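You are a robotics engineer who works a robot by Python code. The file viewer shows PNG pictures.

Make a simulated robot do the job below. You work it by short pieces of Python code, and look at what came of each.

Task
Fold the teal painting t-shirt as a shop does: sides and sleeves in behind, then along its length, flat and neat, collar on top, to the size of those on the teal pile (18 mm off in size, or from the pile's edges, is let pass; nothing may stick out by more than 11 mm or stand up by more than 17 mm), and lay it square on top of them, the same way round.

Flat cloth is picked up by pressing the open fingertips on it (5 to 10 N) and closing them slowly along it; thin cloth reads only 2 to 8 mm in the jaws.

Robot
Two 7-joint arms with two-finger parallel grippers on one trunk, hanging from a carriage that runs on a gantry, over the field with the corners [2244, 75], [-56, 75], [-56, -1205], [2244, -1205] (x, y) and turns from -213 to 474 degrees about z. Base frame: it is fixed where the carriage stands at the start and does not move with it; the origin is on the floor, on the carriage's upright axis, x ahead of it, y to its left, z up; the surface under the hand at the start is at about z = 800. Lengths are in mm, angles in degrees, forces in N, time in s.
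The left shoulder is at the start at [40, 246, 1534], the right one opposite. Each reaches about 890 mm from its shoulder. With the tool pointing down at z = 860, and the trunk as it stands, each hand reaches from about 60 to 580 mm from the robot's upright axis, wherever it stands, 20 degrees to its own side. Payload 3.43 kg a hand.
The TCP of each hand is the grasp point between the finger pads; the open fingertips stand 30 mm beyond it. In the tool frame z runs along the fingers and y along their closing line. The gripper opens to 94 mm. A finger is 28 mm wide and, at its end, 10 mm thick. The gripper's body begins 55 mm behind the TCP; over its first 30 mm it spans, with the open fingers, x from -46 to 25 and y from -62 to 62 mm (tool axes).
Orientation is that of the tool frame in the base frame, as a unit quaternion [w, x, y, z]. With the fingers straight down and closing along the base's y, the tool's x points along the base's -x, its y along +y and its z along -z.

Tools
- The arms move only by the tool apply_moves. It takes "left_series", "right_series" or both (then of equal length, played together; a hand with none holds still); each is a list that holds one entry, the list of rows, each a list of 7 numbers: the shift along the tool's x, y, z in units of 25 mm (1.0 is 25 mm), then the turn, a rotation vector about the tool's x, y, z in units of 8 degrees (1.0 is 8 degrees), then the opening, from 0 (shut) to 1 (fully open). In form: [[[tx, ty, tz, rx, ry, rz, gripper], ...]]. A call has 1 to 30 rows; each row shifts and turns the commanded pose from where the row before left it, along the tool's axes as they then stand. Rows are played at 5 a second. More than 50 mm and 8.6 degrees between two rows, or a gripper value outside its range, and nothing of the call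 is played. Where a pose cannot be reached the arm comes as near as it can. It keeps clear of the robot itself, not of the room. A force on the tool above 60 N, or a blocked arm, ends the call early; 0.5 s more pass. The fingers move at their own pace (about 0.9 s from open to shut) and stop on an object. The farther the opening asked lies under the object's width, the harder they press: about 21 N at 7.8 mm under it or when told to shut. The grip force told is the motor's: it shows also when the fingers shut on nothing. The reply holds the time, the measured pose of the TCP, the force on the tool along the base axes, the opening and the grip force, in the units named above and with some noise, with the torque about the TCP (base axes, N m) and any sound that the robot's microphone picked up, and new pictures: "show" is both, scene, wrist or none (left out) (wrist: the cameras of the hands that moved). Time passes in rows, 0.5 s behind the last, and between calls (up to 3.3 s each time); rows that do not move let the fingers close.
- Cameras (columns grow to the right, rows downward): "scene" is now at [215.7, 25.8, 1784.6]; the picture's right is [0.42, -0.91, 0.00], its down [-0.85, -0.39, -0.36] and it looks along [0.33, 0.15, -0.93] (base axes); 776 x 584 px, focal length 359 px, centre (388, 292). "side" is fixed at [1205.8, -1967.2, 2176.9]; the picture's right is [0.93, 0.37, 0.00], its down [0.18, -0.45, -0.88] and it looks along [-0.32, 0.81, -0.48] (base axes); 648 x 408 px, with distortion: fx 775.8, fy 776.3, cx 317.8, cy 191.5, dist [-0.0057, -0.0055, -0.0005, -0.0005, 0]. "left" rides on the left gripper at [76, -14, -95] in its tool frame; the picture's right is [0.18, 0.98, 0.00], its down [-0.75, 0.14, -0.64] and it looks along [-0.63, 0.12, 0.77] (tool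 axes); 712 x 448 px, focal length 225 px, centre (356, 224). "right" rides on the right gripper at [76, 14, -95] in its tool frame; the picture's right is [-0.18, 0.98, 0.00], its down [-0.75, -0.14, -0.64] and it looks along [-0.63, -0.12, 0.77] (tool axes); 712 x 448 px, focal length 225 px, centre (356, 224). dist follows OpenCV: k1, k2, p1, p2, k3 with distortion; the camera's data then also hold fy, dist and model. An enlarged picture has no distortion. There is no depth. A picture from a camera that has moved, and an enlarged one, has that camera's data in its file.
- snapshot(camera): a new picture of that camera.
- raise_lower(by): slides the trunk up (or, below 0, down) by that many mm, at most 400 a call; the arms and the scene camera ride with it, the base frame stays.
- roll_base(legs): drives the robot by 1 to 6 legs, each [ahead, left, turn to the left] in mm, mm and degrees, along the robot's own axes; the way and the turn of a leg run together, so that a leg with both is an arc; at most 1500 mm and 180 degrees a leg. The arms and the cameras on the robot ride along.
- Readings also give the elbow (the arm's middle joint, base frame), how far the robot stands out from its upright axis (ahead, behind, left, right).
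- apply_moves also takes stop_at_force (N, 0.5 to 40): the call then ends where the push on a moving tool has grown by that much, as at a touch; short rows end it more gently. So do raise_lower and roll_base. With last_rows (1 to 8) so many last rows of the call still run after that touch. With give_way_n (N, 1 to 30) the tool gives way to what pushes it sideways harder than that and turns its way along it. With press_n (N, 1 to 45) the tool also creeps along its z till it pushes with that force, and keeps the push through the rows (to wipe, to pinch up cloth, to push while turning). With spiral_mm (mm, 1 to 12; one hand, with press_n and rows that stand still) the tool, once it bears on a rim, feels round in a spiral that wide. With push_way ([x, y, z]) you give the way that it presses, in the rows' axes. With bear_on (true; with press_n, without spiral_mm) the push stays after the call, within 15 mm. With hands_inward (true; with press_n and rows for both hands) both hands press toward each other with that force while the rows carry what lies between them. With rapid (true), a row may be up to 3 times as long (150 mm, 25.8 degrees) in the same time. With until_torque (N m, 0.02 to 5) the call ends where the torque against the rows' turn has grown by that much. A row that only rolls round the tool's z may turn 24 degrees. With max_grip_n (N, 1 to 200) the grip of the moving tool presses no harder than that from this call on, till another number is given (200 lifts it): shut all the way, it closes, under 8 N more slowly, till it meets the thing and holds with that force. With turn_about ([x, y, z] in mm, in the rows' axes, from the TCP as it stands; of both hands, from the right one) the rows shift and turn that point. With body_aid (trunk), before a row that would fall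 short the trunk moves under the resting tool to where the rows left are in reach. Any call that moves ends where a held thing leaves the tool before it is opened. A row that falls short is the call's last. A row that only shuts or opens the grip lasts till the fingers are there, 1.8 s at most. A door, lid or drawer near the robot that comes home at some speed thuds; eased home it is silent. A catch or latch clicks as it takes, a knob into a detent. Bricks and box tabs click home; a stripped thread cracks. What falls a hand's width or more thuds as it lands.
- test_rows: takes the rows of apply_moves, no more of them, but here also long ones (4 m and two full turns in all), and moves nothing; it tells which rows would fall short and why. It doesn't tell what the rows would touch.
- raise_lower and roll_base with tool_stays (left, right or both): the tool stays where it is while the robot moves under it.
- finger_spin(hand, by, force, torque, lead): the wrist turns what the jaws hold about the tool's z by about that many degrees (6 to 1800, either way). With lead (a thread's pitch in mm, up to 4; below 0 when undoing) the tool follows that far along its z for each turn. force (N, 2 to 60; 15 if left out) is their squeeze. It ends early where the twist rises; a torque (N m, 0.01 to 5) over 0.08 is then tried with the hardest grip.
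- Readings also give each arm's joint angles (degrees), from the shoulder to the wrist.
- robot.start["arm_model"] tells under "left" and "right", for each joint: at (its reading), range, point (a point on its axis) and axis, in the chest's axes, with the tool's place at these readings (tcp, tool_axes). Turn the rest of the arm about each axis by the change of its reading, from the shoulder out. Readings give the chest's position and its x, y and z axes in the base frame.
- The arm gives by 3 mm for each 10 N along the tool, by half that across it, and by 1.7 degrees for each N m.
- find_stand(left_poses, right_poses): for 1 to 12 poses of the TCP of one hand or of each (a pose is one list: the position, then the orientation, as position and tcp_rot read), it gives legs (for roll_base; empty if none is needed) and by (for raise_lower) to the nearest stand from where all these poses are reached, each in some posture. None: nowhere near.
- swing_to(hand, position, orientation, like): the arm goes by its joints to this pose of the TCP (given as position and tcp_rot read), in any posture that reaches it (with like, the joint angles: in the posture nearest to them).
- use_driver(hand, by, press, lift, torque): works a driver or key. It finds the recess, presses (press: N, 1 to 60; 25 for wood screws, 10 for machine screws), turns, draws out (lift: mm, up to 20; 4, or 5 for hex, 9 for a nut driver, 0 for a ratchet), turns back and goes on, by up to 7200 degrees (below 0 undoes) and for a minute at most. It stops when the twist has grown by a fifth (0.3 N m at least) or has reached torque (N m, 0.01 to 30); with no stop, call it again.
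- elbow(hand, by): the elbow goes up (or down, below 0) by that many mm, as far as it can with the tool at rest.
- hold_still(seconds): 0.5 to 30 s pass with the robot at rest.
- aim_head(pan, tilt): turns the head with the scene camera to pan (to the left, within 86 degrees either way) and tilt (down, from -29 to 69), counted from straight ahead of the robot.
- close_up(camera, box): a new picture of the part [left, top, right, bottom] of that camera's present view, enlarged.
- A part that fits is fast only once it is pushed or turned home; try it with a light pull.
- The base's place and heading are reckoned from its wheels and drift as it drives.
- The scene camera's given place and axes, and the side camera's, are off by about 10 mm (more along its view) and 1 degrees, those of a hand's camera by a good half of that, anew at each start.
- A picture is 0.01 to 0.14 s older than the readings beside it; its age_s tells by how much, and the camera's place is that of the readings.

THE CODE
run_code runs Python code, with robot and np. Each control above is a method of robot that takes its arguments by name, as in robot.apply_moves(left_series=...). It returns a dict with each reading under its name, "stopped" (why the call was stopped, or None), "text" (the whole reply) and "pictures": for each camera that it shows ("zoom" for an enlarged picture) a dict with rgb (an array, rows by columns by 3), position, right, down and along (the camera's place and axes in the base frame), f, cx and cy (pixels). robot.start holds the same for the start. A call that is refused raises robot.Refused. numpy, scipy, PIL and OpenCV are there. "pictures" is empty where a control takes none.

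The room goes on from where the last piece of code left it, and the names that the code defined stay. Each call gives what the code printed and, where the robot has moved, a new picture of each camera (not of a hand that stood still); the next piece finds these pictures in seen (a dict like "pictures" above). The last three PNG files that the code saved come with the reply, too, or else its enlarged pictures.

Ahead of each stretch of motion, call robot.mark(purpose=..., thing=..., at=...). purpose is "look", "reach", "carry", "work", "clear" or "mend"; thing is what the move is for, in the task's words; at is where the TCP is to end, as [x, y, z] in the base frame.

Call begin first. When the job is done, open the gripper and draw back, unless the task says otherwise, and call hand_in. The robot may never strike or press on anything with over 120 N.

Request:
begin()

```text
The code runs in /workdir/runs/start0.
time_s: 0.0
left_position: [386.1, 303.5, 1035.3]
left_tcp_rot: [-0.001, 0.0, 1.0, 0.0]
left_wrist_force: [0.0, 0.0, 0.0]
left_wrist_torque: [0.0, 0.0, 0.0]
left_grip_width: 93.9
left_finger_force: 0.0
left_joint angles: [-6.9, -0.9, 8.9, 107.0, 1.3, -100.1, -10.2]
left_elbow: [30.0, 246.0, 1193.0]
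right_position: [532.8, -44.9, 1117.5]
right_tcp_rot: [0.0, 0.0, 1.0, 0.0]
right_wrist_force: [0.0, 0.0, 0.0]
right_wrist_torque: [0.0, 0.0, 0.0]
right_grip_width: 93.9
right_finger_force: 0.1
right_joint angles: [24.8, -8.2, -24.1, 79.3, 11.4, -105.4, 14.1]
right_elbow: [206.0, -185.0, 1243.0]
trunk travel left (down, up): [-767.0, 14.0]
robot x, y, heading: [2.0, 0.2, -0.1]
stands out: [580.0, 90.0, 360.0, 310.0]
chest position: [-0.0, -0.0, 1533.5]
chest axes: [[1.0, 0.0, 0.0], [0.0, 1.0, 0.0], [0.0, 0.0, 1.0]]
head pan, tilt: [24.9, 68.8]
at 0 s; pictures: scene, right, left, side
```

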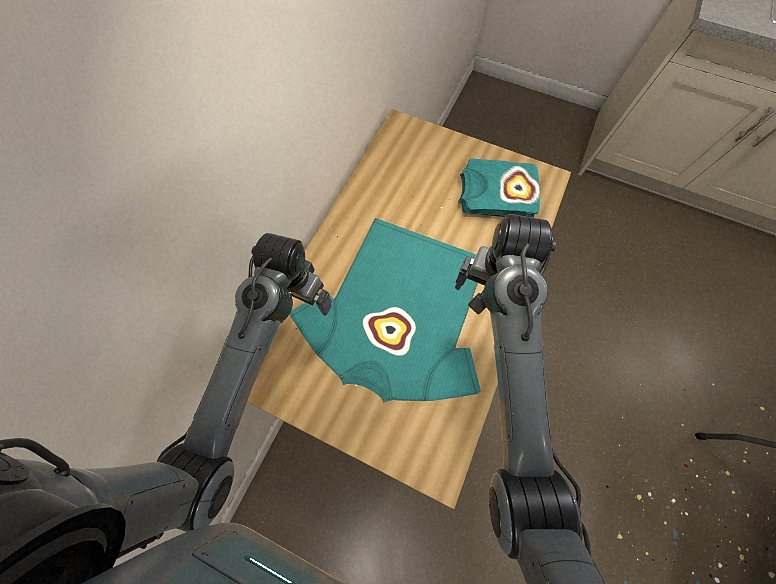

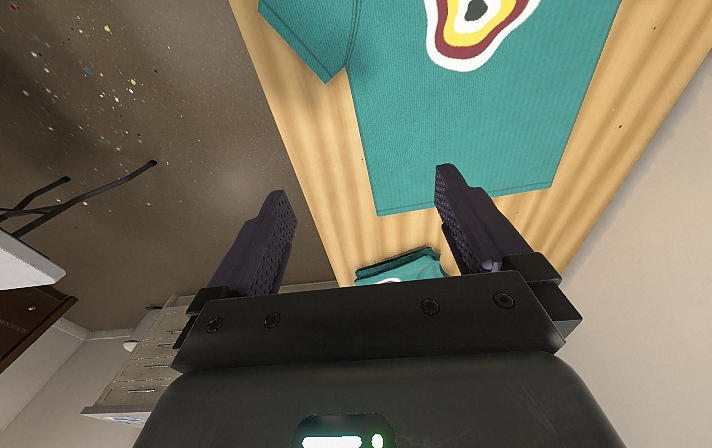

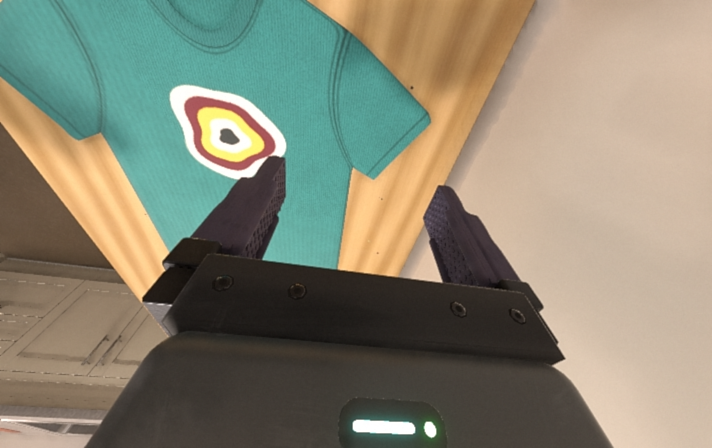

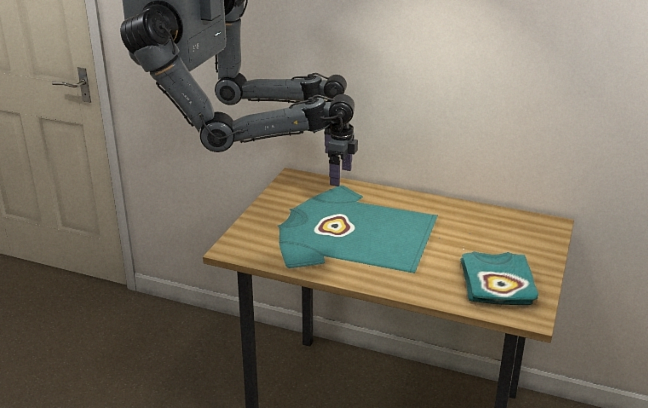

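```python
import numpy as np, json
from PIL import Image
print(robot.start.keys())
for k,v in robot.start['pictures'].items():
    print(k,{a:(b if a!='rgb' else b.shape) for a,b in v.items()})
print(robot.start['arm_model'])
r1=robot.close_up(camera='scene',box=[440,140,560,230])
r2=robot.close_up(camera='scene',box=[270,200,510,420])
r3=robot.close_up(camera='side',box=[440,235,560,315])
for i,r in enumerate([r1,r2,r3]):
    p=r['pictures']['zoom']; print({a:(b if a!='rgb' else b.shape) for a,b in p.items()})
    Image.fromarray(p['rgb']).save(f'z{i}.png')
```

```text
dict_keys(['stopped', 'text', 'time_s', 'left_position', 'left_tcp_rot', 'left_wrist_force', 'left_wrist_torque', 'left_grip_width', 'left_finger_force', 'left_joint angles', 'left_elbow', 'right_position', 'right_tcp_rot', 'right_wrist_force', 'right_wrist_torque', 'right_grip_width', 'right_finger_force', 'right_joint angles', 'right_elbow', 'trunk travel left (down, up)', 'robot x, y, heading', 'stands out', 'chest position', 'chest axes', 'head pan, tilt', 'pictures', 'arm_model'])
scene {'position': array([ 215.7,   25.8, 1784.6]), 'right': array([ 0.4205, -0.9073,  0.    ]), 'down': array([-0.8456, -0.3919, -0.3624]), 'along': array([ 0.3288,  0.1524, -0.932 ]), 'f': 358.6, 'cx': 388.0, 'cy': 292.0, 'age_s': 0.027, 'rgb': (584, 776, 3)}
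right {'position': array([ 456.3,  -30.8, 1211.6]), 'right': array([1.836e-01, 9.830e-01, 2.000e-04]), 'down': array([ 0.7534, -0.1408,  0.6424]), 'along': array([ 0.6314, -0.1178, -0.7664]), 'f': 224.7, 'cx': 356.0, 'cy': 224.0, 'age_s': 0.036, 'rgb': (448, 712, 3)}
left {'position': array([ 309.7,  289.1, 1129.9]), 'right': array([-1.839e-01,  9.829e-01, -2.000e-04]), 'down': array([0.7546, 0.1412, 0.6409]), 'along': array([ 0.63  ,  0.1177, -0.7676]), 'f': 224.7, 'cx': 356.0, 'cy': 224.0, 'age_s': 0.029, 'rgb': (448, 712, 3)}
side {'position': array([ 1205.8, -1967.2,  2176.9]), 'right': array([0.9299, 0.3679, 0.    ]), 'down': array([ 0.1771, -0.4477, -0.8764]), 'along': array([-0.3224,  0.815 , -0.4815]), 'f': 775.8, 'cx': 317.8, 'cy': 191.5, 'fy': 776.3, 'dist': array([-0.0057, -0.0055, -0.0005, -0.0005,  0.    ]), 'model': 'radial', 'age_s': 0.051, 'rgb': (408, 648, 3)}
{'left': {'at': [-6.91, -0.86, 8.88, 106.95, 1.29, -100.09, -10.23], 'range': [[-66.0, 170.0], [-23.0, 147.0], [-147.0, 147.0], [2.0, 144.0], [-84.0, 84.0], [-115.0, 115.0], [-172.0, 172.0]], 'point': [[40.0, 173.2, 0.0], [40.0, 246.2, 0.0], [27.8, 244.7, -100.9], [29.9, 245.9, -340.1], [310.7, 289.9, -321.7], [386.4, 303.5, -308.2], [386.3, 303.5, -363.2]], 'axis': [[0.0, -1.0, 0.0], [0.9927, 0.0, -0.1203], [0.1203, 0.0151, 0.9926], [0.1551, -0.9879, -0.0038], [-0.1709, -0.0306, 0.9848], [0.177, -0.9842, 0.0001], [0.0016, 0.0004, 1.0]], 'slides': [False, False, False, False, False, False, False], 'tcp': [386.1, 303.5, -498.2], 'tool_axes': [[-1.0, 0.0005, 0.0016], [0.0005, 1.0, -0.0004], [-0.0016, -0.0004, -1.0]]}, 'right': {'at': [24.84, -8.22, -24.06, 79.25, 11.43, -105.44, 14.14], 'range': [[-66.0, 170.0], [-23.0, 147.0], [-147.0, 147.0], [2.0, 144.0], [-84.0, 84.0], [-115.0, 115.0], [-172.0, 172.0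]], 'point': [[40.0, -173.2, 0.0], [40.0, -246.2, 0.0], [82.3, -231.7, -91.3], [206.0, -185.1, -290.6], [459.7, -63.3, -246.8], [532.7, -44.9, -225.9], [532.7, -44.9, -280.9]], 'axis': [[0.0, -1.0, 0.0], [-0.9075, 0.0, -0.4201], [0.4158, 0.1429, -0.8981], [0.4248, -0.9037, 0.0529], [0.2586, 0.0652, -0.9638], [0.2444, -0.9697, 0.0], [0.0004, 0.0001, -1.0]], 'slides': [False, False, False, False, False, False, False], 'tcp': [532.8, -44.9, -415.9], 'tool_axes': [[-1.0, -0.0002, -0.0004], [-0.0002, 1.0, 0.0001], [0.0004, 0.0001, -1.0]]}}
{'position': array([ 215.7,   25.8, 1784.6]), 'right': array([ 0.4205, -0.9073,  0.    ]), 'down': array([-0.8456, -0.3919, -0.3624]), 'along': array([ 0.3288,  0.1524, -0.932 ]), 'f': 2318.7, 'cx': -336.3, 'cy': 983.9, 'age_s': 0.027, 'rgb': (584, 776, 3)}
{'position': array([ 215.7,   25.8, 1784.6]), 'right': array([ 0.4205, -0.9073,  0.    ]), 'down': array([-0.8456, -0.3919, -0.3624]), 'along': array([ 0.3288,  0.1524, -0.932 ]), 'f': 951.8, 'cx': 382.7, 'cy': 244.2, 'age_s': 0.027, 'rgb': (584, 776, 3)}
{'position': array([ 1205.8, -1967.2,  2176.9]), 'right': array([0.9299, 0.3679, 0.    ]), 'down': array([ 0.1771, -0.4477, -0.8764]), 'along': array([-0.3224,  0.815 , -0.4815]), 'f': 3974.7, 'cx': -610.6, 'cy': -222.9, 'age_s': 0.051, 'rgb': (411, 648, 3)}
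at 0 s; pictures: z0.png, z1.png, z2.png
```

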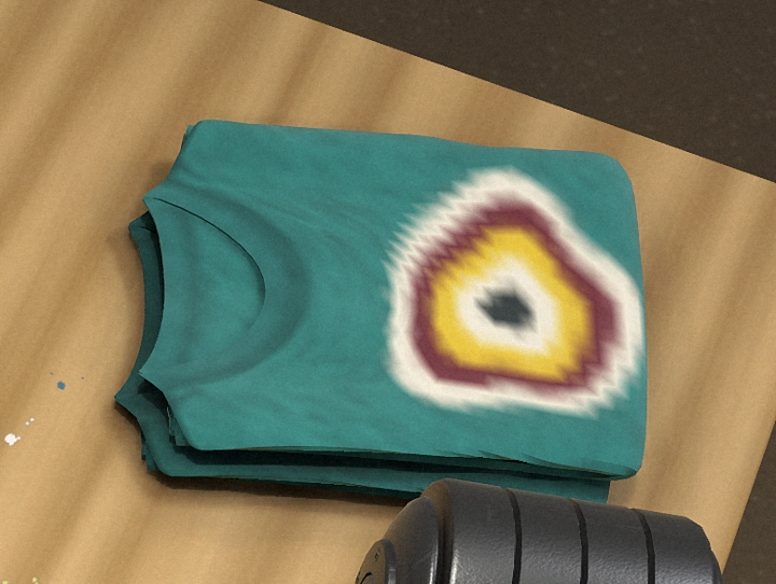

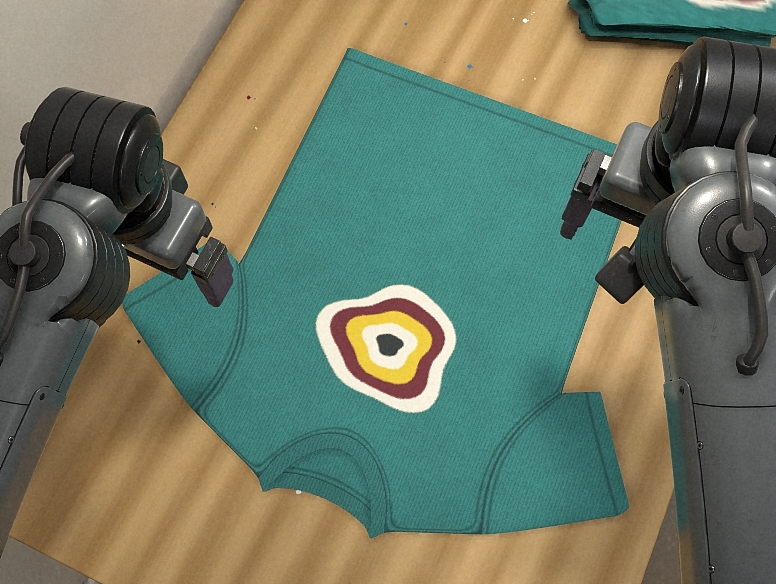

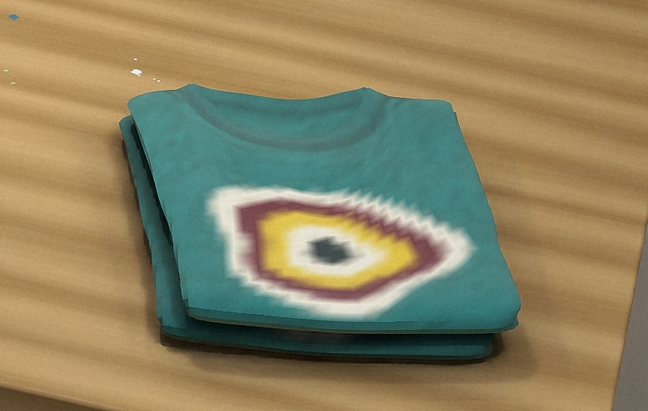

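```python
import cv2
def proj(p,P):
    P=np.asarray(P,float); d=P-p['position']
    x=d@p['right']; y=d@p['down']; z=d@p['along']
    xn=x/z; yn=y/z
    if 'dist' in p and p.get('dist') is not None:
        k1,k2,p1,p2,k3=p['dist']; r2=xn*xn+yn*yn
        s=1+k1*r2+k2*r2*r2+k3*r2**3
        xn,yn=xn*s+2*p1*xn*yn+p2*(r2+2*xn*xn), yn*s+p1*(r2+2*yn*yn)+2*p2*xn*yn
    u=p['cx']+p['f']*xn; v=p['cy']+p.get('fy',p['f'])*yn
    u=np.where(z>0,u,-1e4); v=np.where(z>0,v,-1e4)
    return np.stack([u,v],-1)
def ray(p,u,v):
    d=p['along']+p['right']*(u-p['cx'])/p['f']+p['down']*(v-p['cy'])/p.get('fy',p['f'])
    return d/np.linalg.norm(d)
def bp(p,u,v,z=800):
    d=ray(p,u,v); t=(z-p['position'][2])/d[2]; return p['position']+t*d
def tri(obs):
    A=np.zeros((3,3));b=np.zeros(3)
    for p,u,v in obs:
        d=ray(p,u,v);M=np.eye(3)-np.outer(d,d);A+=M;b+=M@p['position']
    X=np.linalg.solve(A,b)
    return X,[np.linalg.norm(np.cross(X-p['position'],ray(p,u,v))) for p,u,v in obs]
def ortho(p,x0,x1,y0,y1,z=800,s=1.0,grid=50,name=None):
    # picture: right = +x, up = +y
    xs=np.arange(x0,x1,1/s); ys=np.arange(y1,y0,-1/s)
    X,Y=np.meshgrid(xs,ys); uv=proj(p,np.stack([X,Y,np.full_like(X,z)],-1)).astype(np.float32)
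    im=cv2.remap(p['rgb'],uv[...,0],uv[...,1],cv2.INTER_CUBIC).copy()
    if grid:
        ov=im.copy()
        for x in range(int(np.ceil(x0/grid)*grid),int(x1),grid):
            c=int(round((x-x0)*s)); cv2.line(ov,(c,0),(c,im.shape[0]),(255,255,255),1)
        for y in range(int(np.ceil(y0/grid)*grid),int(y1),grid):
            r=int(round((y1-y)*s)); cv2.line(ov,(0,r),(im.shape[1],r),(255,255,255),1)
        im=cv2.addWeighted(ov,0.25,im,0.75,0)
        for x in range(int(np.ceil(x0/grid)*grid),int(x1),grid):
            c=int(round((x-x0)*s)); cv2.putText(im,str(x),(c+1,12),0,0.36,(255,255,0),1)
        for y in range(int(np.ceil(y0/grid)*grid),int(y1),grid):
            r=int(round((y1-y)*s)); cv2.putText(im,str(y),(1,r-2),0,0.36,(255,255,0),1)
    if name: Image.fromarray(im).save(name)
    return im
S0=robot.start['pictures']
ortho(S0['scene'],0,1400,-300,550,s=0.8,name='a.png')
ortho(S0['side'],0,1400,-300,550,s=0.8,name='b.png')
im1=ortho(S0['left'],0,1400,-300,550,s=0.8)
im2=ortho(S0['right'],0,1400,-300,550,s=0.8)
Image.fromarray(np.vstack([im1,im2])).save('c.png')
```

```text
at 0 s; pictures: a.png, b.png, c.png
```

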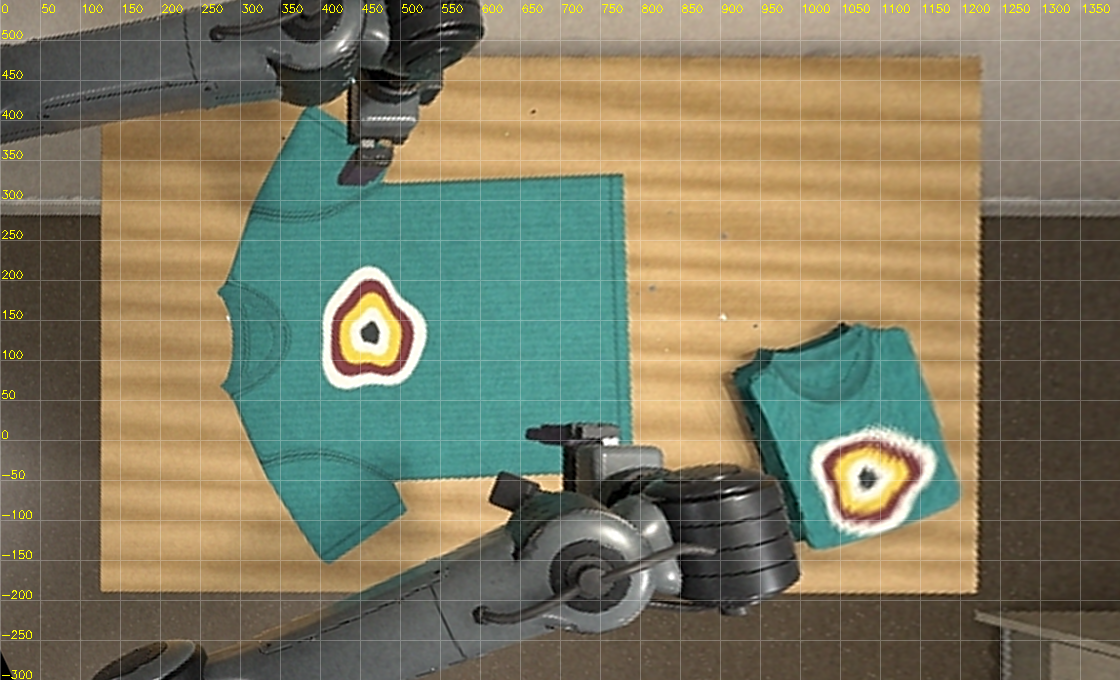

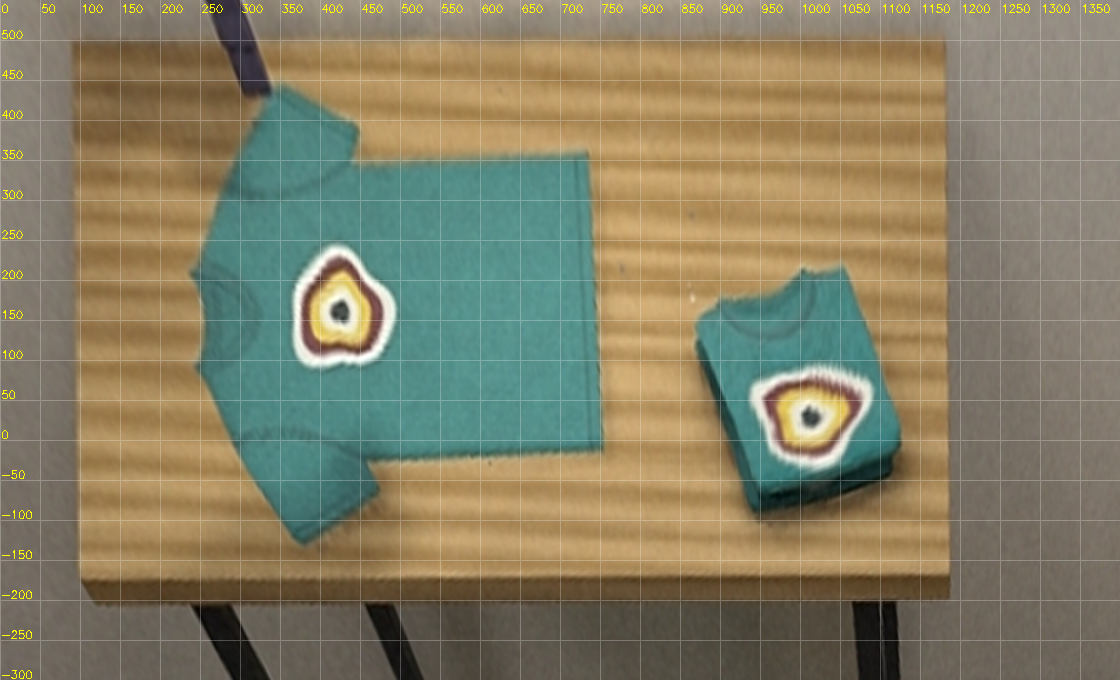

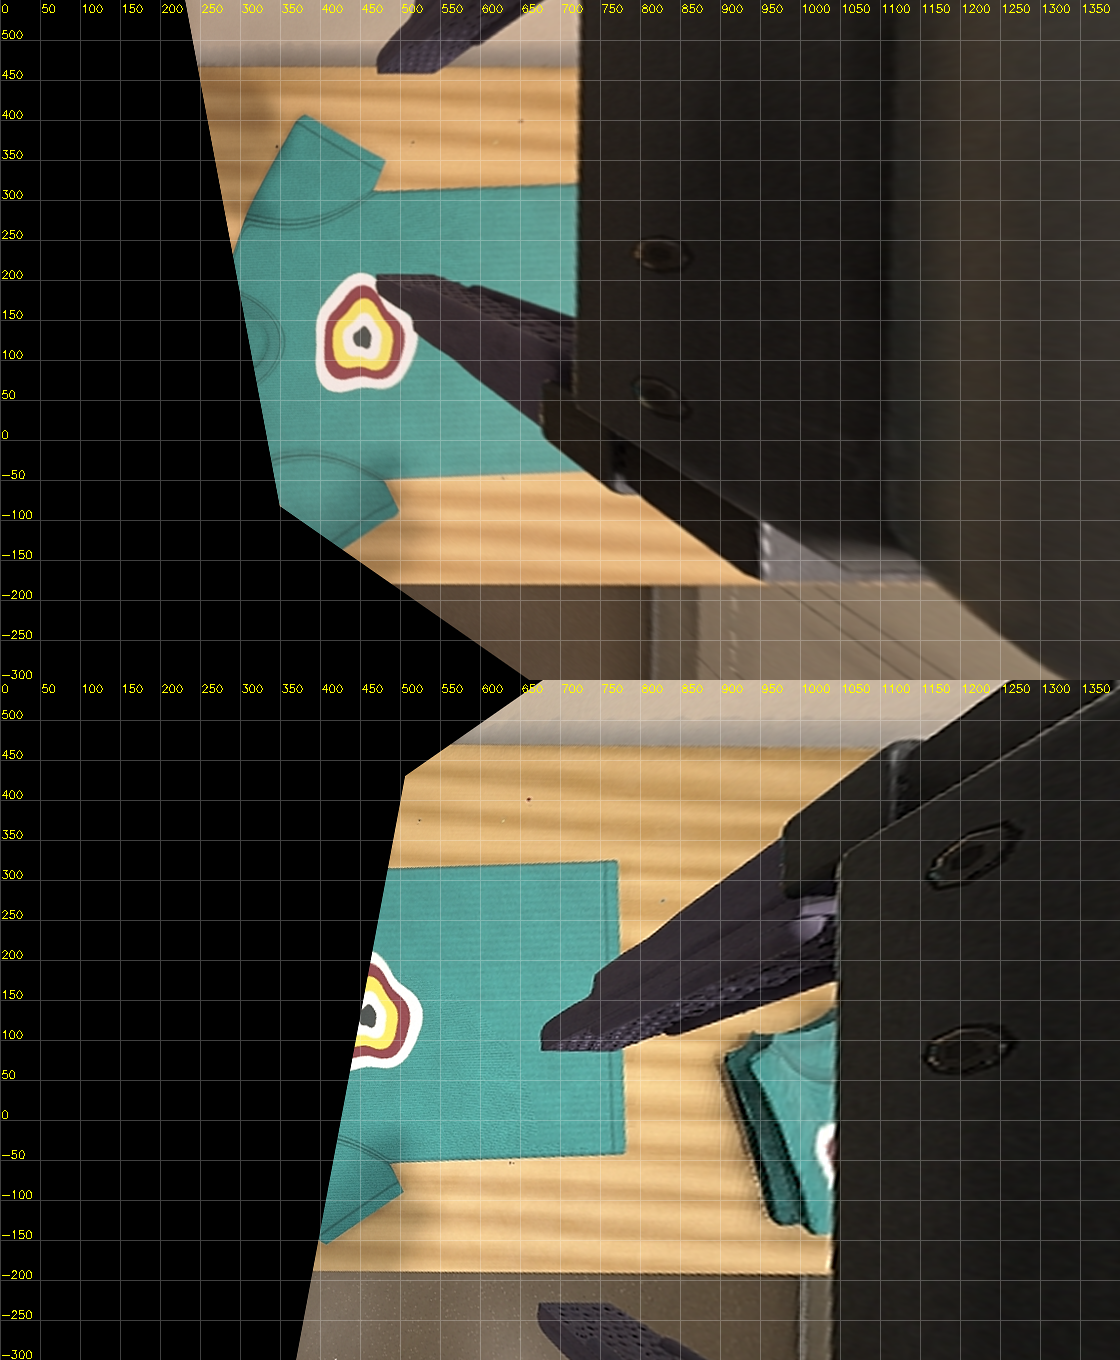

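```python
def zoom_at(cam,x0,x1,y0,y1,z=800,base=None,pad=2):
    if base is None: base=robot.snapshot(camera=cam)['pictures'][cam]
    uv=proj(base,np.array([[x,y,z] for x in (x0,x1) for y in (y0,y1)]))
    H,W=base['rgb'].shape[:2]
    box=[max(0,uv[:,0].min()-pad),max(0,uv[:,1].min()-pad),min(W,uv[:,0].max()+pad),min(H,uv[:,1].max()+pad)]
    return robot.close_up(camera=cam,box=[int(round(b)) for b in box])['pictures']['zoom']
def mosaic(cam,x0,x1,y0,y1,z=800,s=1.0,nx=2,ny=2,grid=50,name=None):
    base=robot.snapshot(camera=cam)['pictures'][cam]
    xs=np.arange(x0,x1,1/s); ys=np.arange(y1,y0,-1/s)
    X,Y=np.meshgrid(xs,ys); P=np.stack([X,Y,np.full_like(X,z)],-1)
    uv=proj(base,P).astype(np.float32); im=cv2.remap(base['rgb'],uv[...,0]-.5,uv[...,1]-.5,cv2.INTER_CUBIC)
    ex=np.linspace(x0,x1,nx+1); ey=np.linspace(y0,y1,ny+1)
    for i in range(nx):
        for j in range(ny):
            try: p=zoom_at(cam,ex[i],ex[i+1],ey[j],ey[j+1],z,base)
            except robot.Refused as e: continue
            uv=proj(p,P).astype(np.float32); t=cv2.remap(p['rgb'],uv[...,0]-.5,uv[...,1]-.5,cv2.INTER_AREA)
            h,w=p['rgb'].shape[:2]
            m=(X>=ex[i])&(X<=ex[i+1])&(Y>=ey[j])&(Y<=ey[j+1])&(uv[...,0]>1)&(uv[...,0]<w-1)&(uv[...,1]>1)&(uv[...,1]<h-1)
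            im[m]=t[m]
    raw=im.copy()
    if grid: im=gridit(im,x0,x1,y0,y1,s,grid)
    if name: Image.fromarray(im).save(name)
    return raw
def gridit(im,x0,x1,y0,y1,s,grid=50):
    ov=im.copy()
    gx=range(int(np.ceil(x0/grid)*grid),int(x1),grid); gy=range(int(np.ceil(y0/grid)*grid),int(y1),grid)
    for x in gx: c=int(round((x-x0)*s)); cv2.line(ov,(c,0),(c,im.shape[0]),(255,255,255),1)
    for y in gy: r=int(round((y1-y)*s)); cv2.line(ov,(0,r),(im.shape[1],r),(255,255,255),1)
    im=cv2.addWeighted(ov,0.22,im,0.78,0)
    for x in gx: cv2.putText(im,str(x),(int(round((x-x0)*s))+1,12),0,0.36,(255,255,0),1)
    for y in gy: cv2.putText(im,str(y),(1,int(round((y1-y)*s))-2),0,0.36,(255,255,0),1)
    return im
M={}
for cam,nm in (('scene','a.png'),('side','b.png')):
    M[cam]=mosaic(cam,50,1250,-250,550,s=1.0,nx=4,ny=3,name=nm)
M['left']=mosaic('left',50,1250,-250,550,s=1.0,nx=4,ny=3)
M['right']=mosaic('right',50,1250,-250,550,s=1.0,nx=4,ny=3)
Image.fromarray(np.hstack([M['left'][:,:700],M['right'][:,300:1000]])).save('c.png')
```

```text
at 0 s; pictures: a.png, b.png, c.png
```

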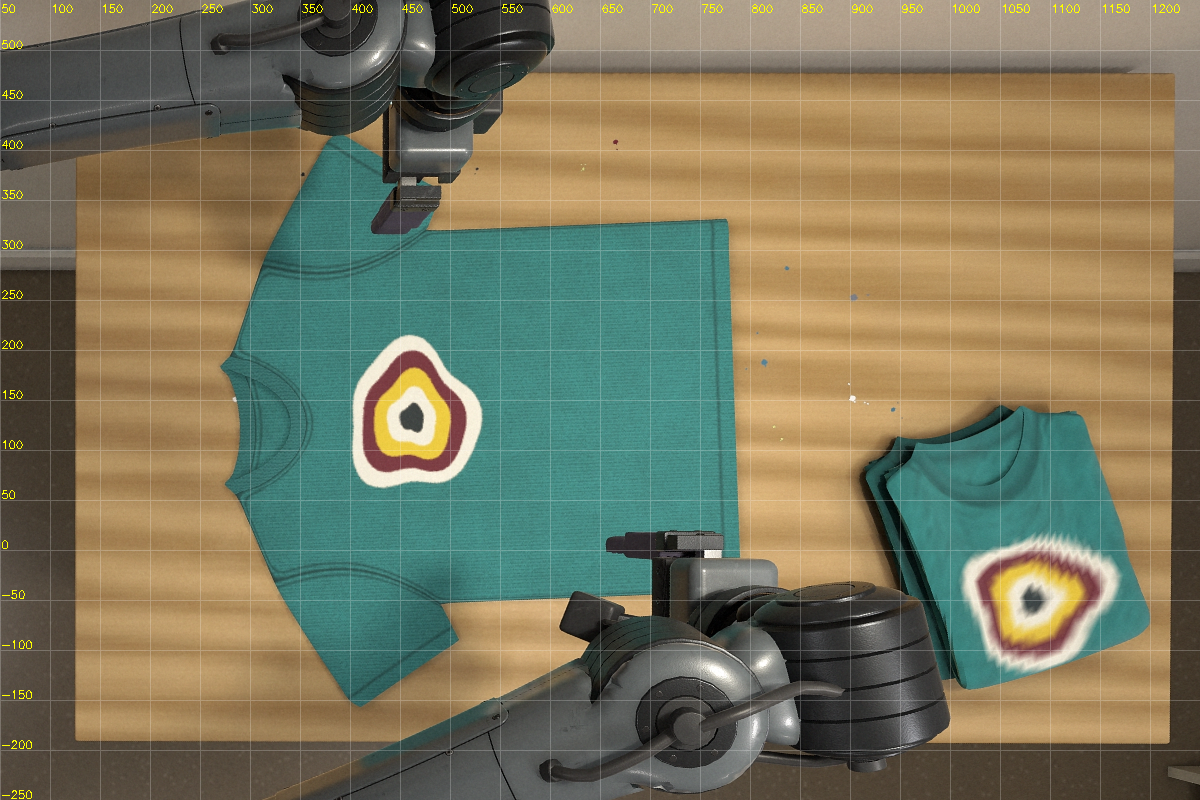

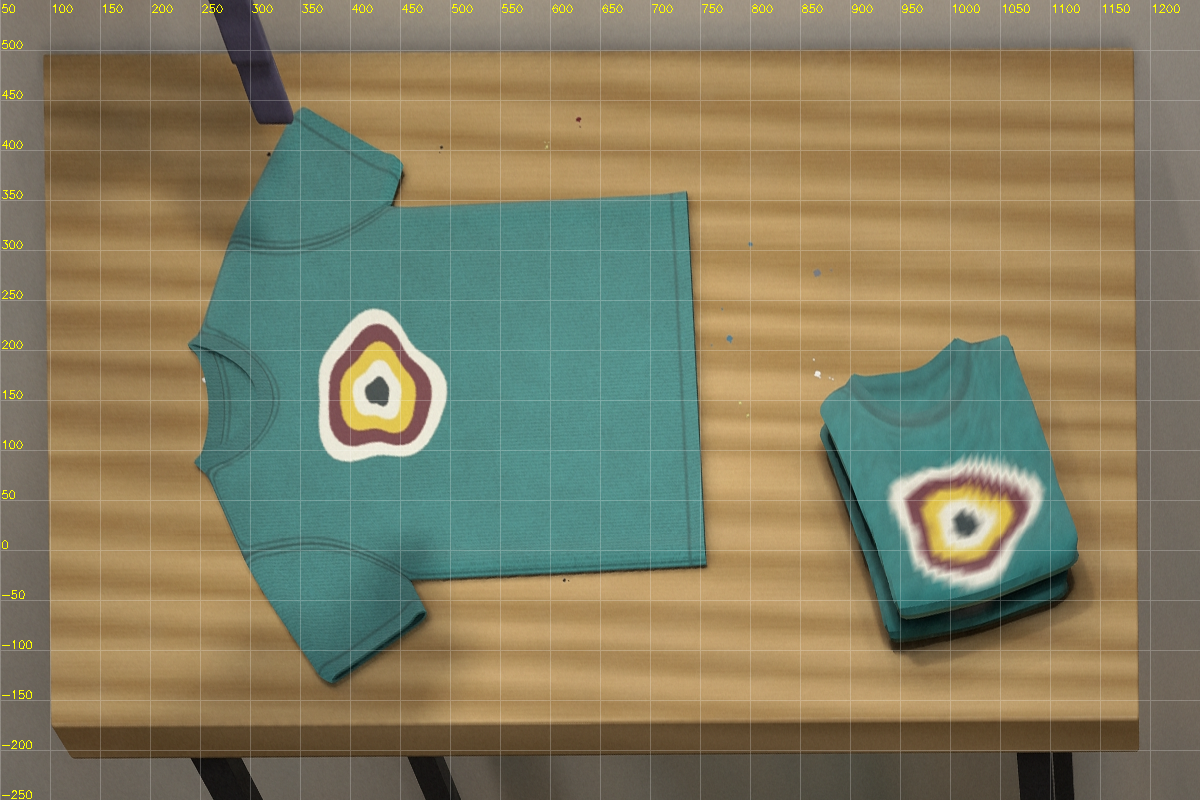

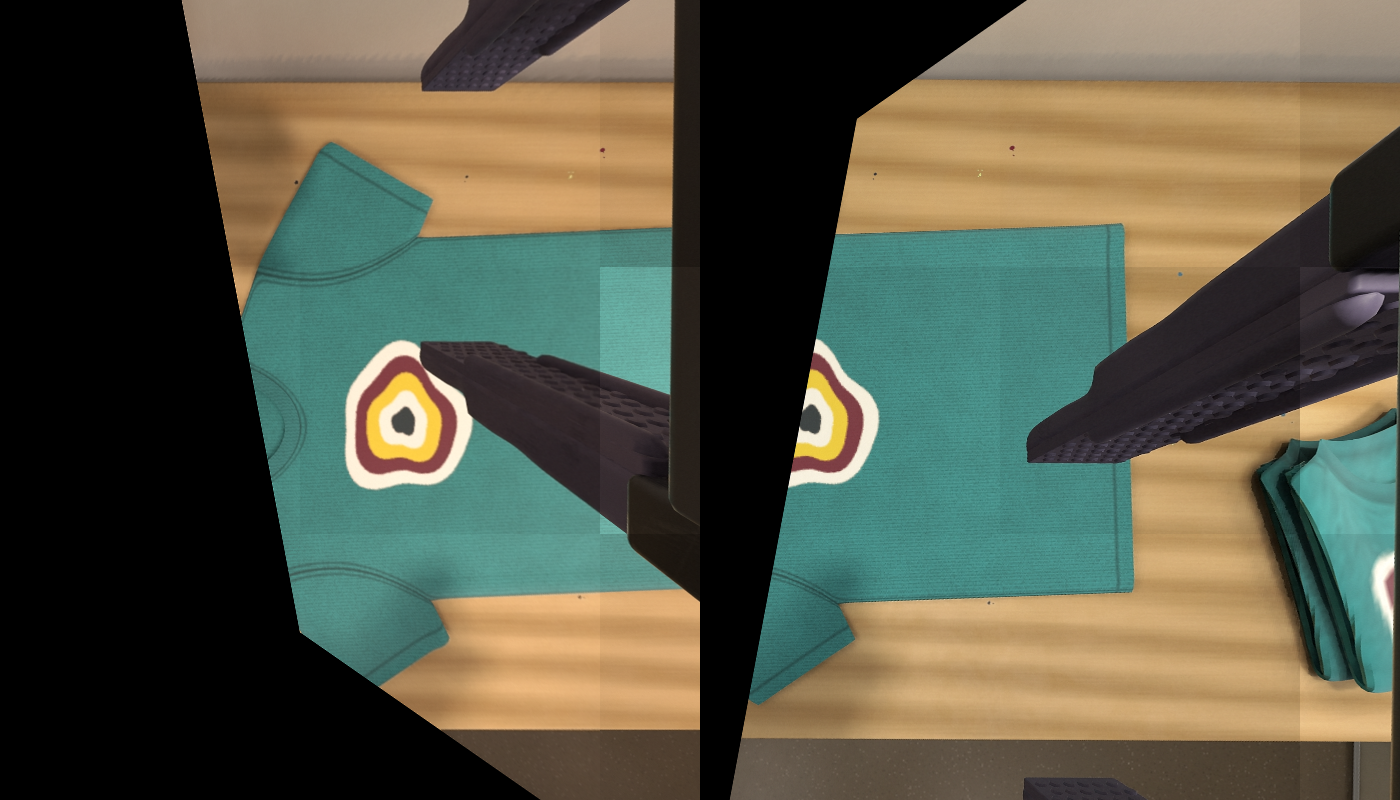

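```python
from scipy.spatial.transform import Rotation as Rot
def q2R(q): return Rot.from_quat([q[1],q[2],q[3],q[0]]).as_matrix()
def R2q(R):
    q=Rot.from_matrix(R).as_quat(); return [q[3],q[0],q[1],q[2]]
st=robot.start
def tips(st,h,w=None,hw=10):
    R=q2R(st[h+'_tcp_rot']);p=np.array(st[h+'_position']); w=st[h+'_grip_width'] if w is None else w
    return np.array([p+R@np.array([sx*hw,sy*w/2,30]) for sy in(-1,1) for sx in (-1,1)])
ims=[]
Z={}
for cam,box in (('side',[320,150,365,195]),('scene',[445,255,505,320]),('scene',[295,270,355,325]),('left',[240,140,320,200]),('left',[400,170,480,230]),('right',[240,170,320,230]),('right',[410,150,490,210])):
    p=robot.close_up(camera=cam,box=box)['pictures']['zoom']; im=p['rgb'].copy()
    im=np.clip(im.astype(float)*1.5,0,255).astype(np.uint8)
    for h in('left','right'):
        for t in proj(p,tips(st,h)): cv2.circle(im,(int(t[0]),int(t[1])),3,(255,0,0),-1)
    Z[len(ims)]=p; ims.append(im); print(cam,im.shape,p['f'])
def tile(ims,cols):
    h=max(i.shape[0] for i in ims);w=max(i.shape[1] for i in ims);rows=-(-len(ims)//cols)
    o=np.zeros((h*rows,w*cols,3),np.uint8)
    for k,i in enumerate(ims): o[k//cols*h:k//cols*h+i.shape[0],k%cols*w:k%cols*w+i.shape[1]]=i
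    return o
Image.fromarray(ims[0]).save('a.png');Image.fromarray(tile(ims[1:3],2)).save('b.png');Image.fromarray(tile(ims[3:],2)).save('c.png')
```

```text
side (411, 648, 3) 7089.6
scene (584, 776, 3) 3221.6
scene (584, 776, 3) 3807.3
left (448, 712, 3) 1677.9
left (448, 712, 3) 1677.9
right (448, 712, 3) 1677.9
right (448, 712, 3) 1677.9
at 0 s; pictures: a.png, b.png, c.png
```

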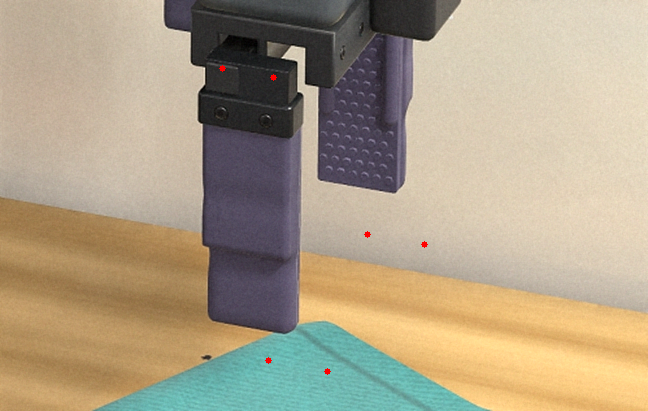

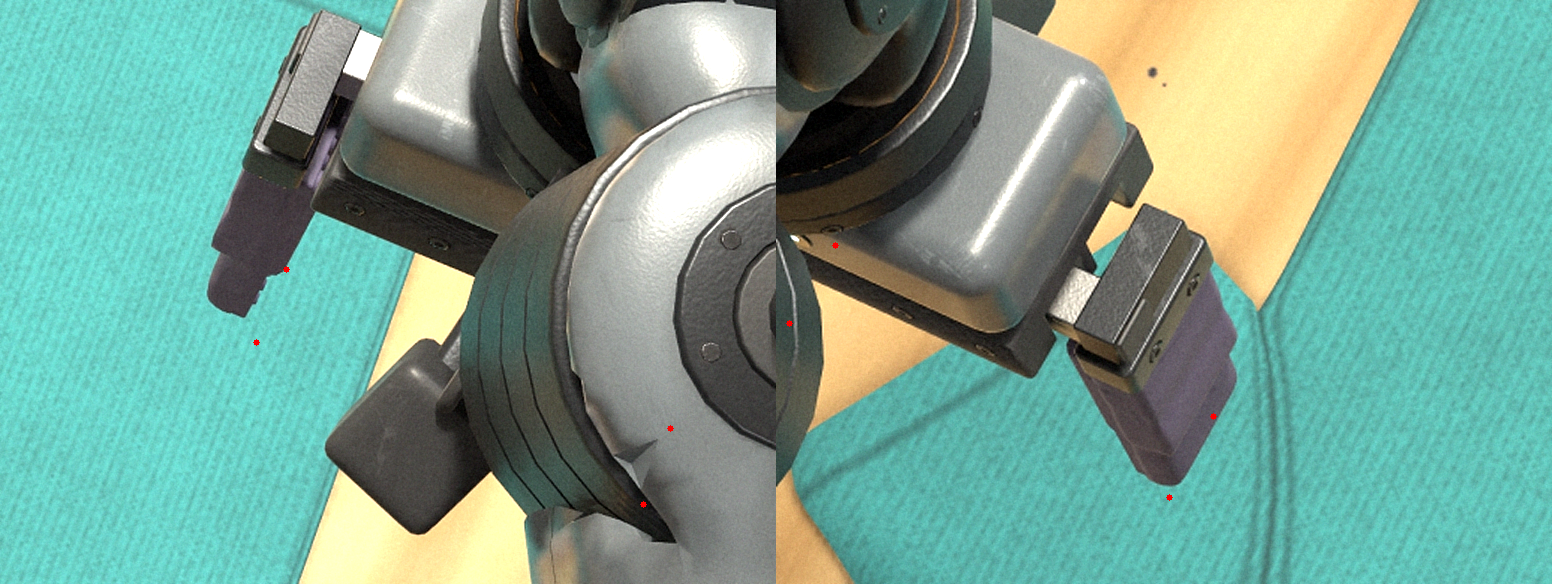

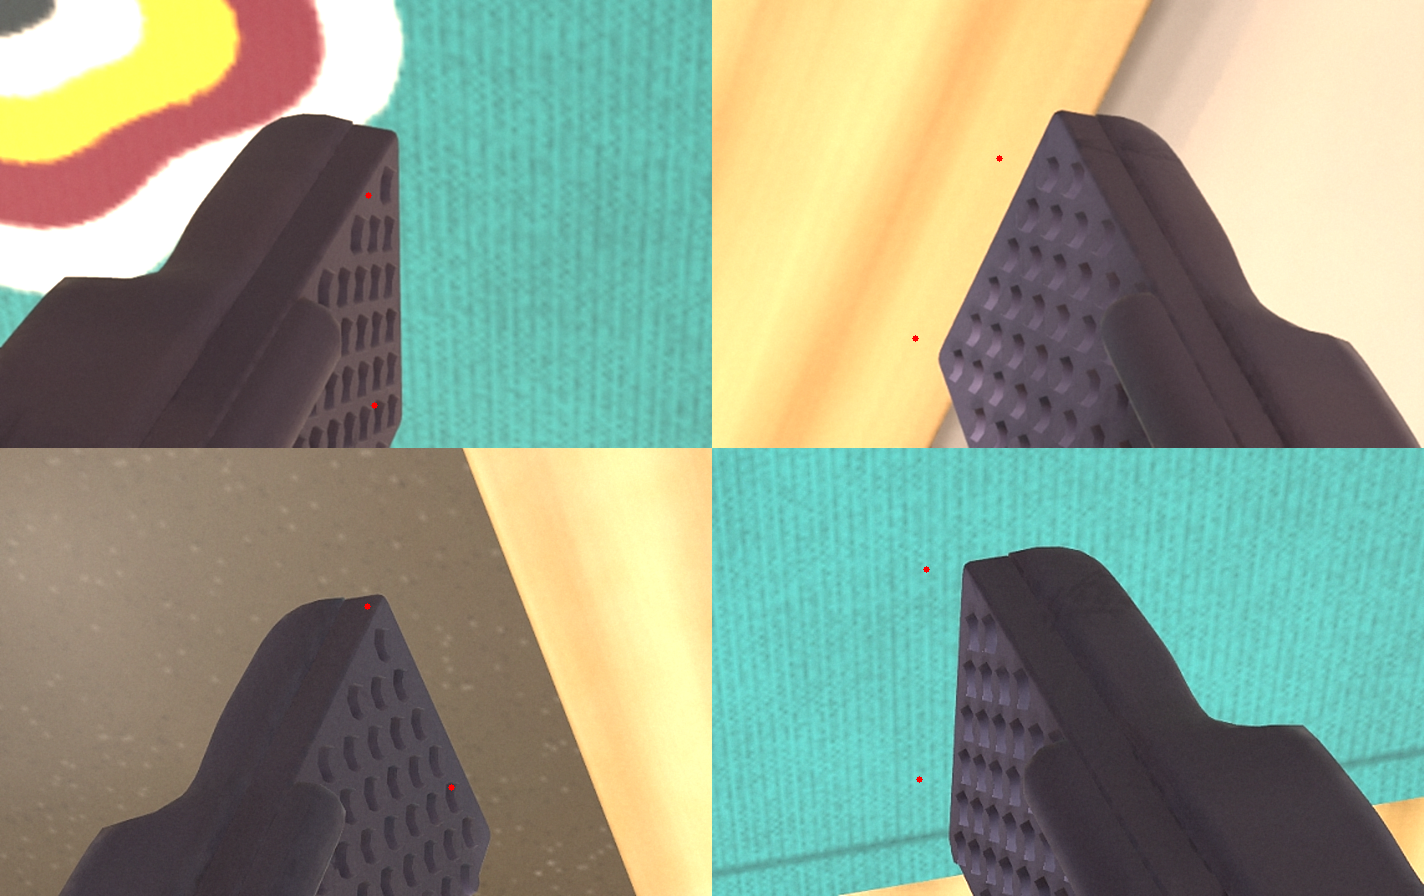

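```python
from scipy.optimize import least_squares
F={'scene':dict(red=(615.5,142),dk=(303,174.5),sd=(477,169),yl=(583,168),b1=(787,268),b2=(854,297),b3=(764.5,362),wh=(852.5,398.5),c0=(76,740),c1=(1169,743),c2=(1174.5,73.5),hemF=(727.5,219.5),pc=(412,417),uaN=(444,603),slN=(359,707),ctF=(220,367),ctN=(225,484),ppc=(1033,600),pt1=(915,444),pt2=(1023,406),uaF=(429,231)),
'side':dict(red=(578.5,119.5),dk=(269,154.5),sd=(441.5,147),yl=(546.5,146),b1=(750,244),b2=(817,273),b3=(729.5,338.5),wh=(817.5,374.5),c0=(52,726),c1=(1138,719),c2=(1133,49),c3=(44,56),hemF=(687,192.5),hemN=(706,565),pc=(377,391.5),uaN=(412,578),slN=(331,683),ctF=(189,345),ctN=(195,462),sN=(564,580),ppc=(965,523),pt1=(853,374),pt2=(956,338),uaF=(393,207),slF=(303,107)),
'left':dict(red=(602.5,150),dk=(296.5,182.5),sd=(466.5,177),yl=(570.5,176),pc=(403,421),sN=(580,597),uaF=(420,237),slF=(329,141)),
'right':dict(red=(612,148),sd=(475,174.5),yl=(580,174),b1=(780,274),hemF=(723,224),hemN=(733,591),sN=(589,603),pc=(411,419),uaN=(441,602),pt1=(922,438))}
cams=list(F); names=sorted({n for c in F for n in F[c]})
onT=['red','dk','sd','yl','b1','b2','b3','wh','c0','c1','c2','c3','sN']
def axes(p): return np.stack([p['right'],p['down'],p['along']],1)
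def camray(p,X): d=axes(p).T@(np.asarray(X,float)-p['position']); return d[:2]/d[2]
OBS=[(c,n,camray(S0[c],[50+u,550-v,800])) for c in F for n,(u,v) in F[c].items()]
TL=tips(st,'left',hw=14);TR=tips(st,'right',hw=14)
def zr(k,u,v): p=Z[k]; return np.array([(u-p['cx'])/p['f'],(v-p['cy'])/p['f']])
FO=[('left',TL[1],zr(3,398,131)),('left',TL[0],zr(3,402,415)),('left',TL[3],zr(4,346,110)),('left',TL[2],zr(4,227,357)),
('right',TR[1],zr(5,383,146)),('right',TR[0],zr(5,490,384)),('right',TR[3],zr(6,252,114)),('right',TR[2],zr(6,237,390)),
('side',TR[3],zr(0,318,181)),('side',TR[2],zr(0,398,193)),('scene',TR[3],zr(1,246,317))]
def corr(p,c):
    A=axes(p); q=dict(p); q['position']=p['position']+A@c[:3]; B=A@Rot.from_rotvec(np.radians(c[3:])).as_matrix()
    q['right'],q['down'],q['along']=B.T; return q
X0=np.array([next([50+F[c][n][0],550-F[c][n][1],800.] for c in cams if n in F[c]) for n in names])
def res(x):
    C={c:corr(S0[c],x[6*i:6*i+6]) for i,c in enumerate(cams)}; zt=x[24]; X=dict(zip(names,x[25:].reshape(-1,3))); r=[]
    for i,c in enumerate(cams):
        k=1 if c in('scene','side') else .55
        r+=list(x[6*i:6*i+6]/(k*np.array([6,6,10,.6,.6,.6])))
    for c,n,o in OBS:
        d=np.linalg.norm(X[n]-C[c]['position']); r+=list((camray(C[c],X[n])-o)*d/(0.5 if n in onT else 1.2))
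    for c,P,o in FO:
        d=np.linalg.norm(P-C[c]['position']); r+=list((camray(C[c],P)-o)*d/(0.6 if c in('left','right') else 1.0))
    for n in onT: r.append((X[n][2]-zt)/0.2)
    r.append((zt-800)/6)
    return np.array(r)
sol=least_squares(res,np.r_[np.zeros(24),800,X0.ravel()])
x=sol.x; print('cost',sol.cost,len(sol.fun),'zt',x[24])
CC={c:x[6*i:6*i+6] for i,c in enumerate(cams)}
for c in CC: print(c,CC[c].round(2))
XW=dict(zip(names,x[25:].reshape(-1,3)))
for n in names: print(n,XW[n].round(1))
print(np.sqrt(np.diag(np.linalg.inv(sol.jac.T@sol.jac)))[:31].round(2))
```

```text
cost 30.199771896048606 188 zt 798.8001372071852
scene [-0.29  6.22 14.66 -0.22  0.28 -0.22]
side [-1.63 -0.49 -3.21 -0.43  0.36  0.28]
left [-1.62  1.52  1.15  0.09 -0.46 -0.28]
right [-2.21 -1.96 -0.84  0.03 -0.13 -0.5 ]
b1 [823.6 271.8 798.8]
b2 [889.7 243.5 798.9]
b3 [802.4 179.7 798.9]
c0 [ 126.1 -194.4  798.7]
c1 [1203.5 -195.   798.7]
c2 [1203.5  462.7  798.7]
c3 [128.  459.8 798.8]
ctF [267.8 173.9 800.3]
ctN [272.8  58.9 800.9]
dk [348.7 363.  798.8]
hemF [763.1 317.7 802.5]
hemN [777.5 -44.2 801.1]
pc [456.  124.4 802. ]
ppc [1037.9  -51.2  833.4]
pt1 [929.4  98.4 828.5]
pt2 [1030.4  133.1  828.9]
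red [655.1 395.3 798.8]
sN [636.1 -56.4 798.9]
sd [519.2 368.7 798.8]
slF [382.3 405.3 799.6]
slN [ 405.  -160.   802.1]
uaF [471.9 307.8 800.5]
uaN [487.4 -57.1 802.2]
wh [889.1 144.  798.9]
yl [623.4 369.5 798.8]
[1.93 1.36 1.68 0.07 0.11 0.1  3.85 2.21 6.01 0.05 0.09 0.07 0.44 0.54
 0.66 0.14 0.12 0.1  0.43 0.4  0.73 0.09 0.11 0.09 1.03 1.15 0.92 1.05
 1.29 1.07 1.05]
at 0 s; pictures: none, as the robot has not moved
```

```python
def snap(cam): return corr(robot.snapshot(camera=cam)['pictures'][cam],CC[cam])
def zoom(cam,box):
    return corr(robot.close_up(camera=cam,box=[int(round(b)) for b in box])['pictures']['zoom'],CC[cam])
def zoom_at(cam,x0,x1,y0,y1,z=800,base=None,pad=2,z1=None):
    if base is None: base=snap(cam)
    uv=proj(base,np.array([[x,y,zz] for x in (x0,x1) for y in (y0,y1) for zz in (z,z if z1 is None else z1)]))
    H,W=base['rgb'].shape[:2]
    return zoom(cam,[max(0,uv[:,0].min()-pad),max(0,uv[:,1].min()-pad),min(W,uv[:,0].max()+pad),min(H,uv[:,1].max()+pad)])
def mosaic(cam,x0,x1,y0,y1,z=800,s=1.0,nx=2,ny=2,grid=50,name=None):
    base=snap(cam)
    xs=np.arange(x0,x1,1/s); ys=np.arange(y1,y0,-1/s)
    X,Y=np.meshgrid(xs,ys); P=np.stack([X,Y,np.full_like(X,z)],-1)
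    uv=proj(base,P).astype(np.float32); im=cv2.remap(base['rgb'],uv[...,0]-.5,uv[...,1]-.5,cv2.INTER_CUBIC)
    ex=np.linspace(x0,x1,nx+1); ey=np.linspace(y0,y1,ny+1)
    for i in range(nx):
        for j in range(ny):
            try: p=zoom_at(cam,ex[i],ex[i+1],ey[j],ey[j+1],z,base)
            except robot.Refused as e: continue
            uv=proj(p,P).astype(np.float32); t=cv2.remap(p['rgb'],uv[...,0]-.5,uv[...,1]-.5,cv2.INTER_LINEAR)
            h,w=p['rgb'].shape[:2]
            m=(X>=ex[i])&(X<=ex[i+1])&(Y>=ey[j])&(Y<=ey[j+1])&(uv[...,0]>1)&(uv[...,0]<w-1)&(uv[...,1]>1)&(uv[...,1]<h-1)
            im[m]=t[m]
    if grid: im=gridit(im,x0,x1,y0,y1,s,grid)
    if name: Image.fromarray(im).save(name)
    return im
a=mosaic('scene',870,1200,-190,180,z=830,s=2,nx=1,ny=1)
b=mosaic('side',870,1200,-190,180,z=830,s=2,nx=1,ny=1)
Image.fromarray(np.hstack([a,b])).save('a.png')
mosaic('side',230,830,-200,440,z=802,s=1.6,nx=2,ny=2,name='b.png')
p=robot.close_up(camera='right',box=[345,235,465,295])['pictures']['zoom']; Image.fromarray(p['rgb']).save('c.png')
```

```text
at 0 s; pictures: a.png, b.png, c.png
```

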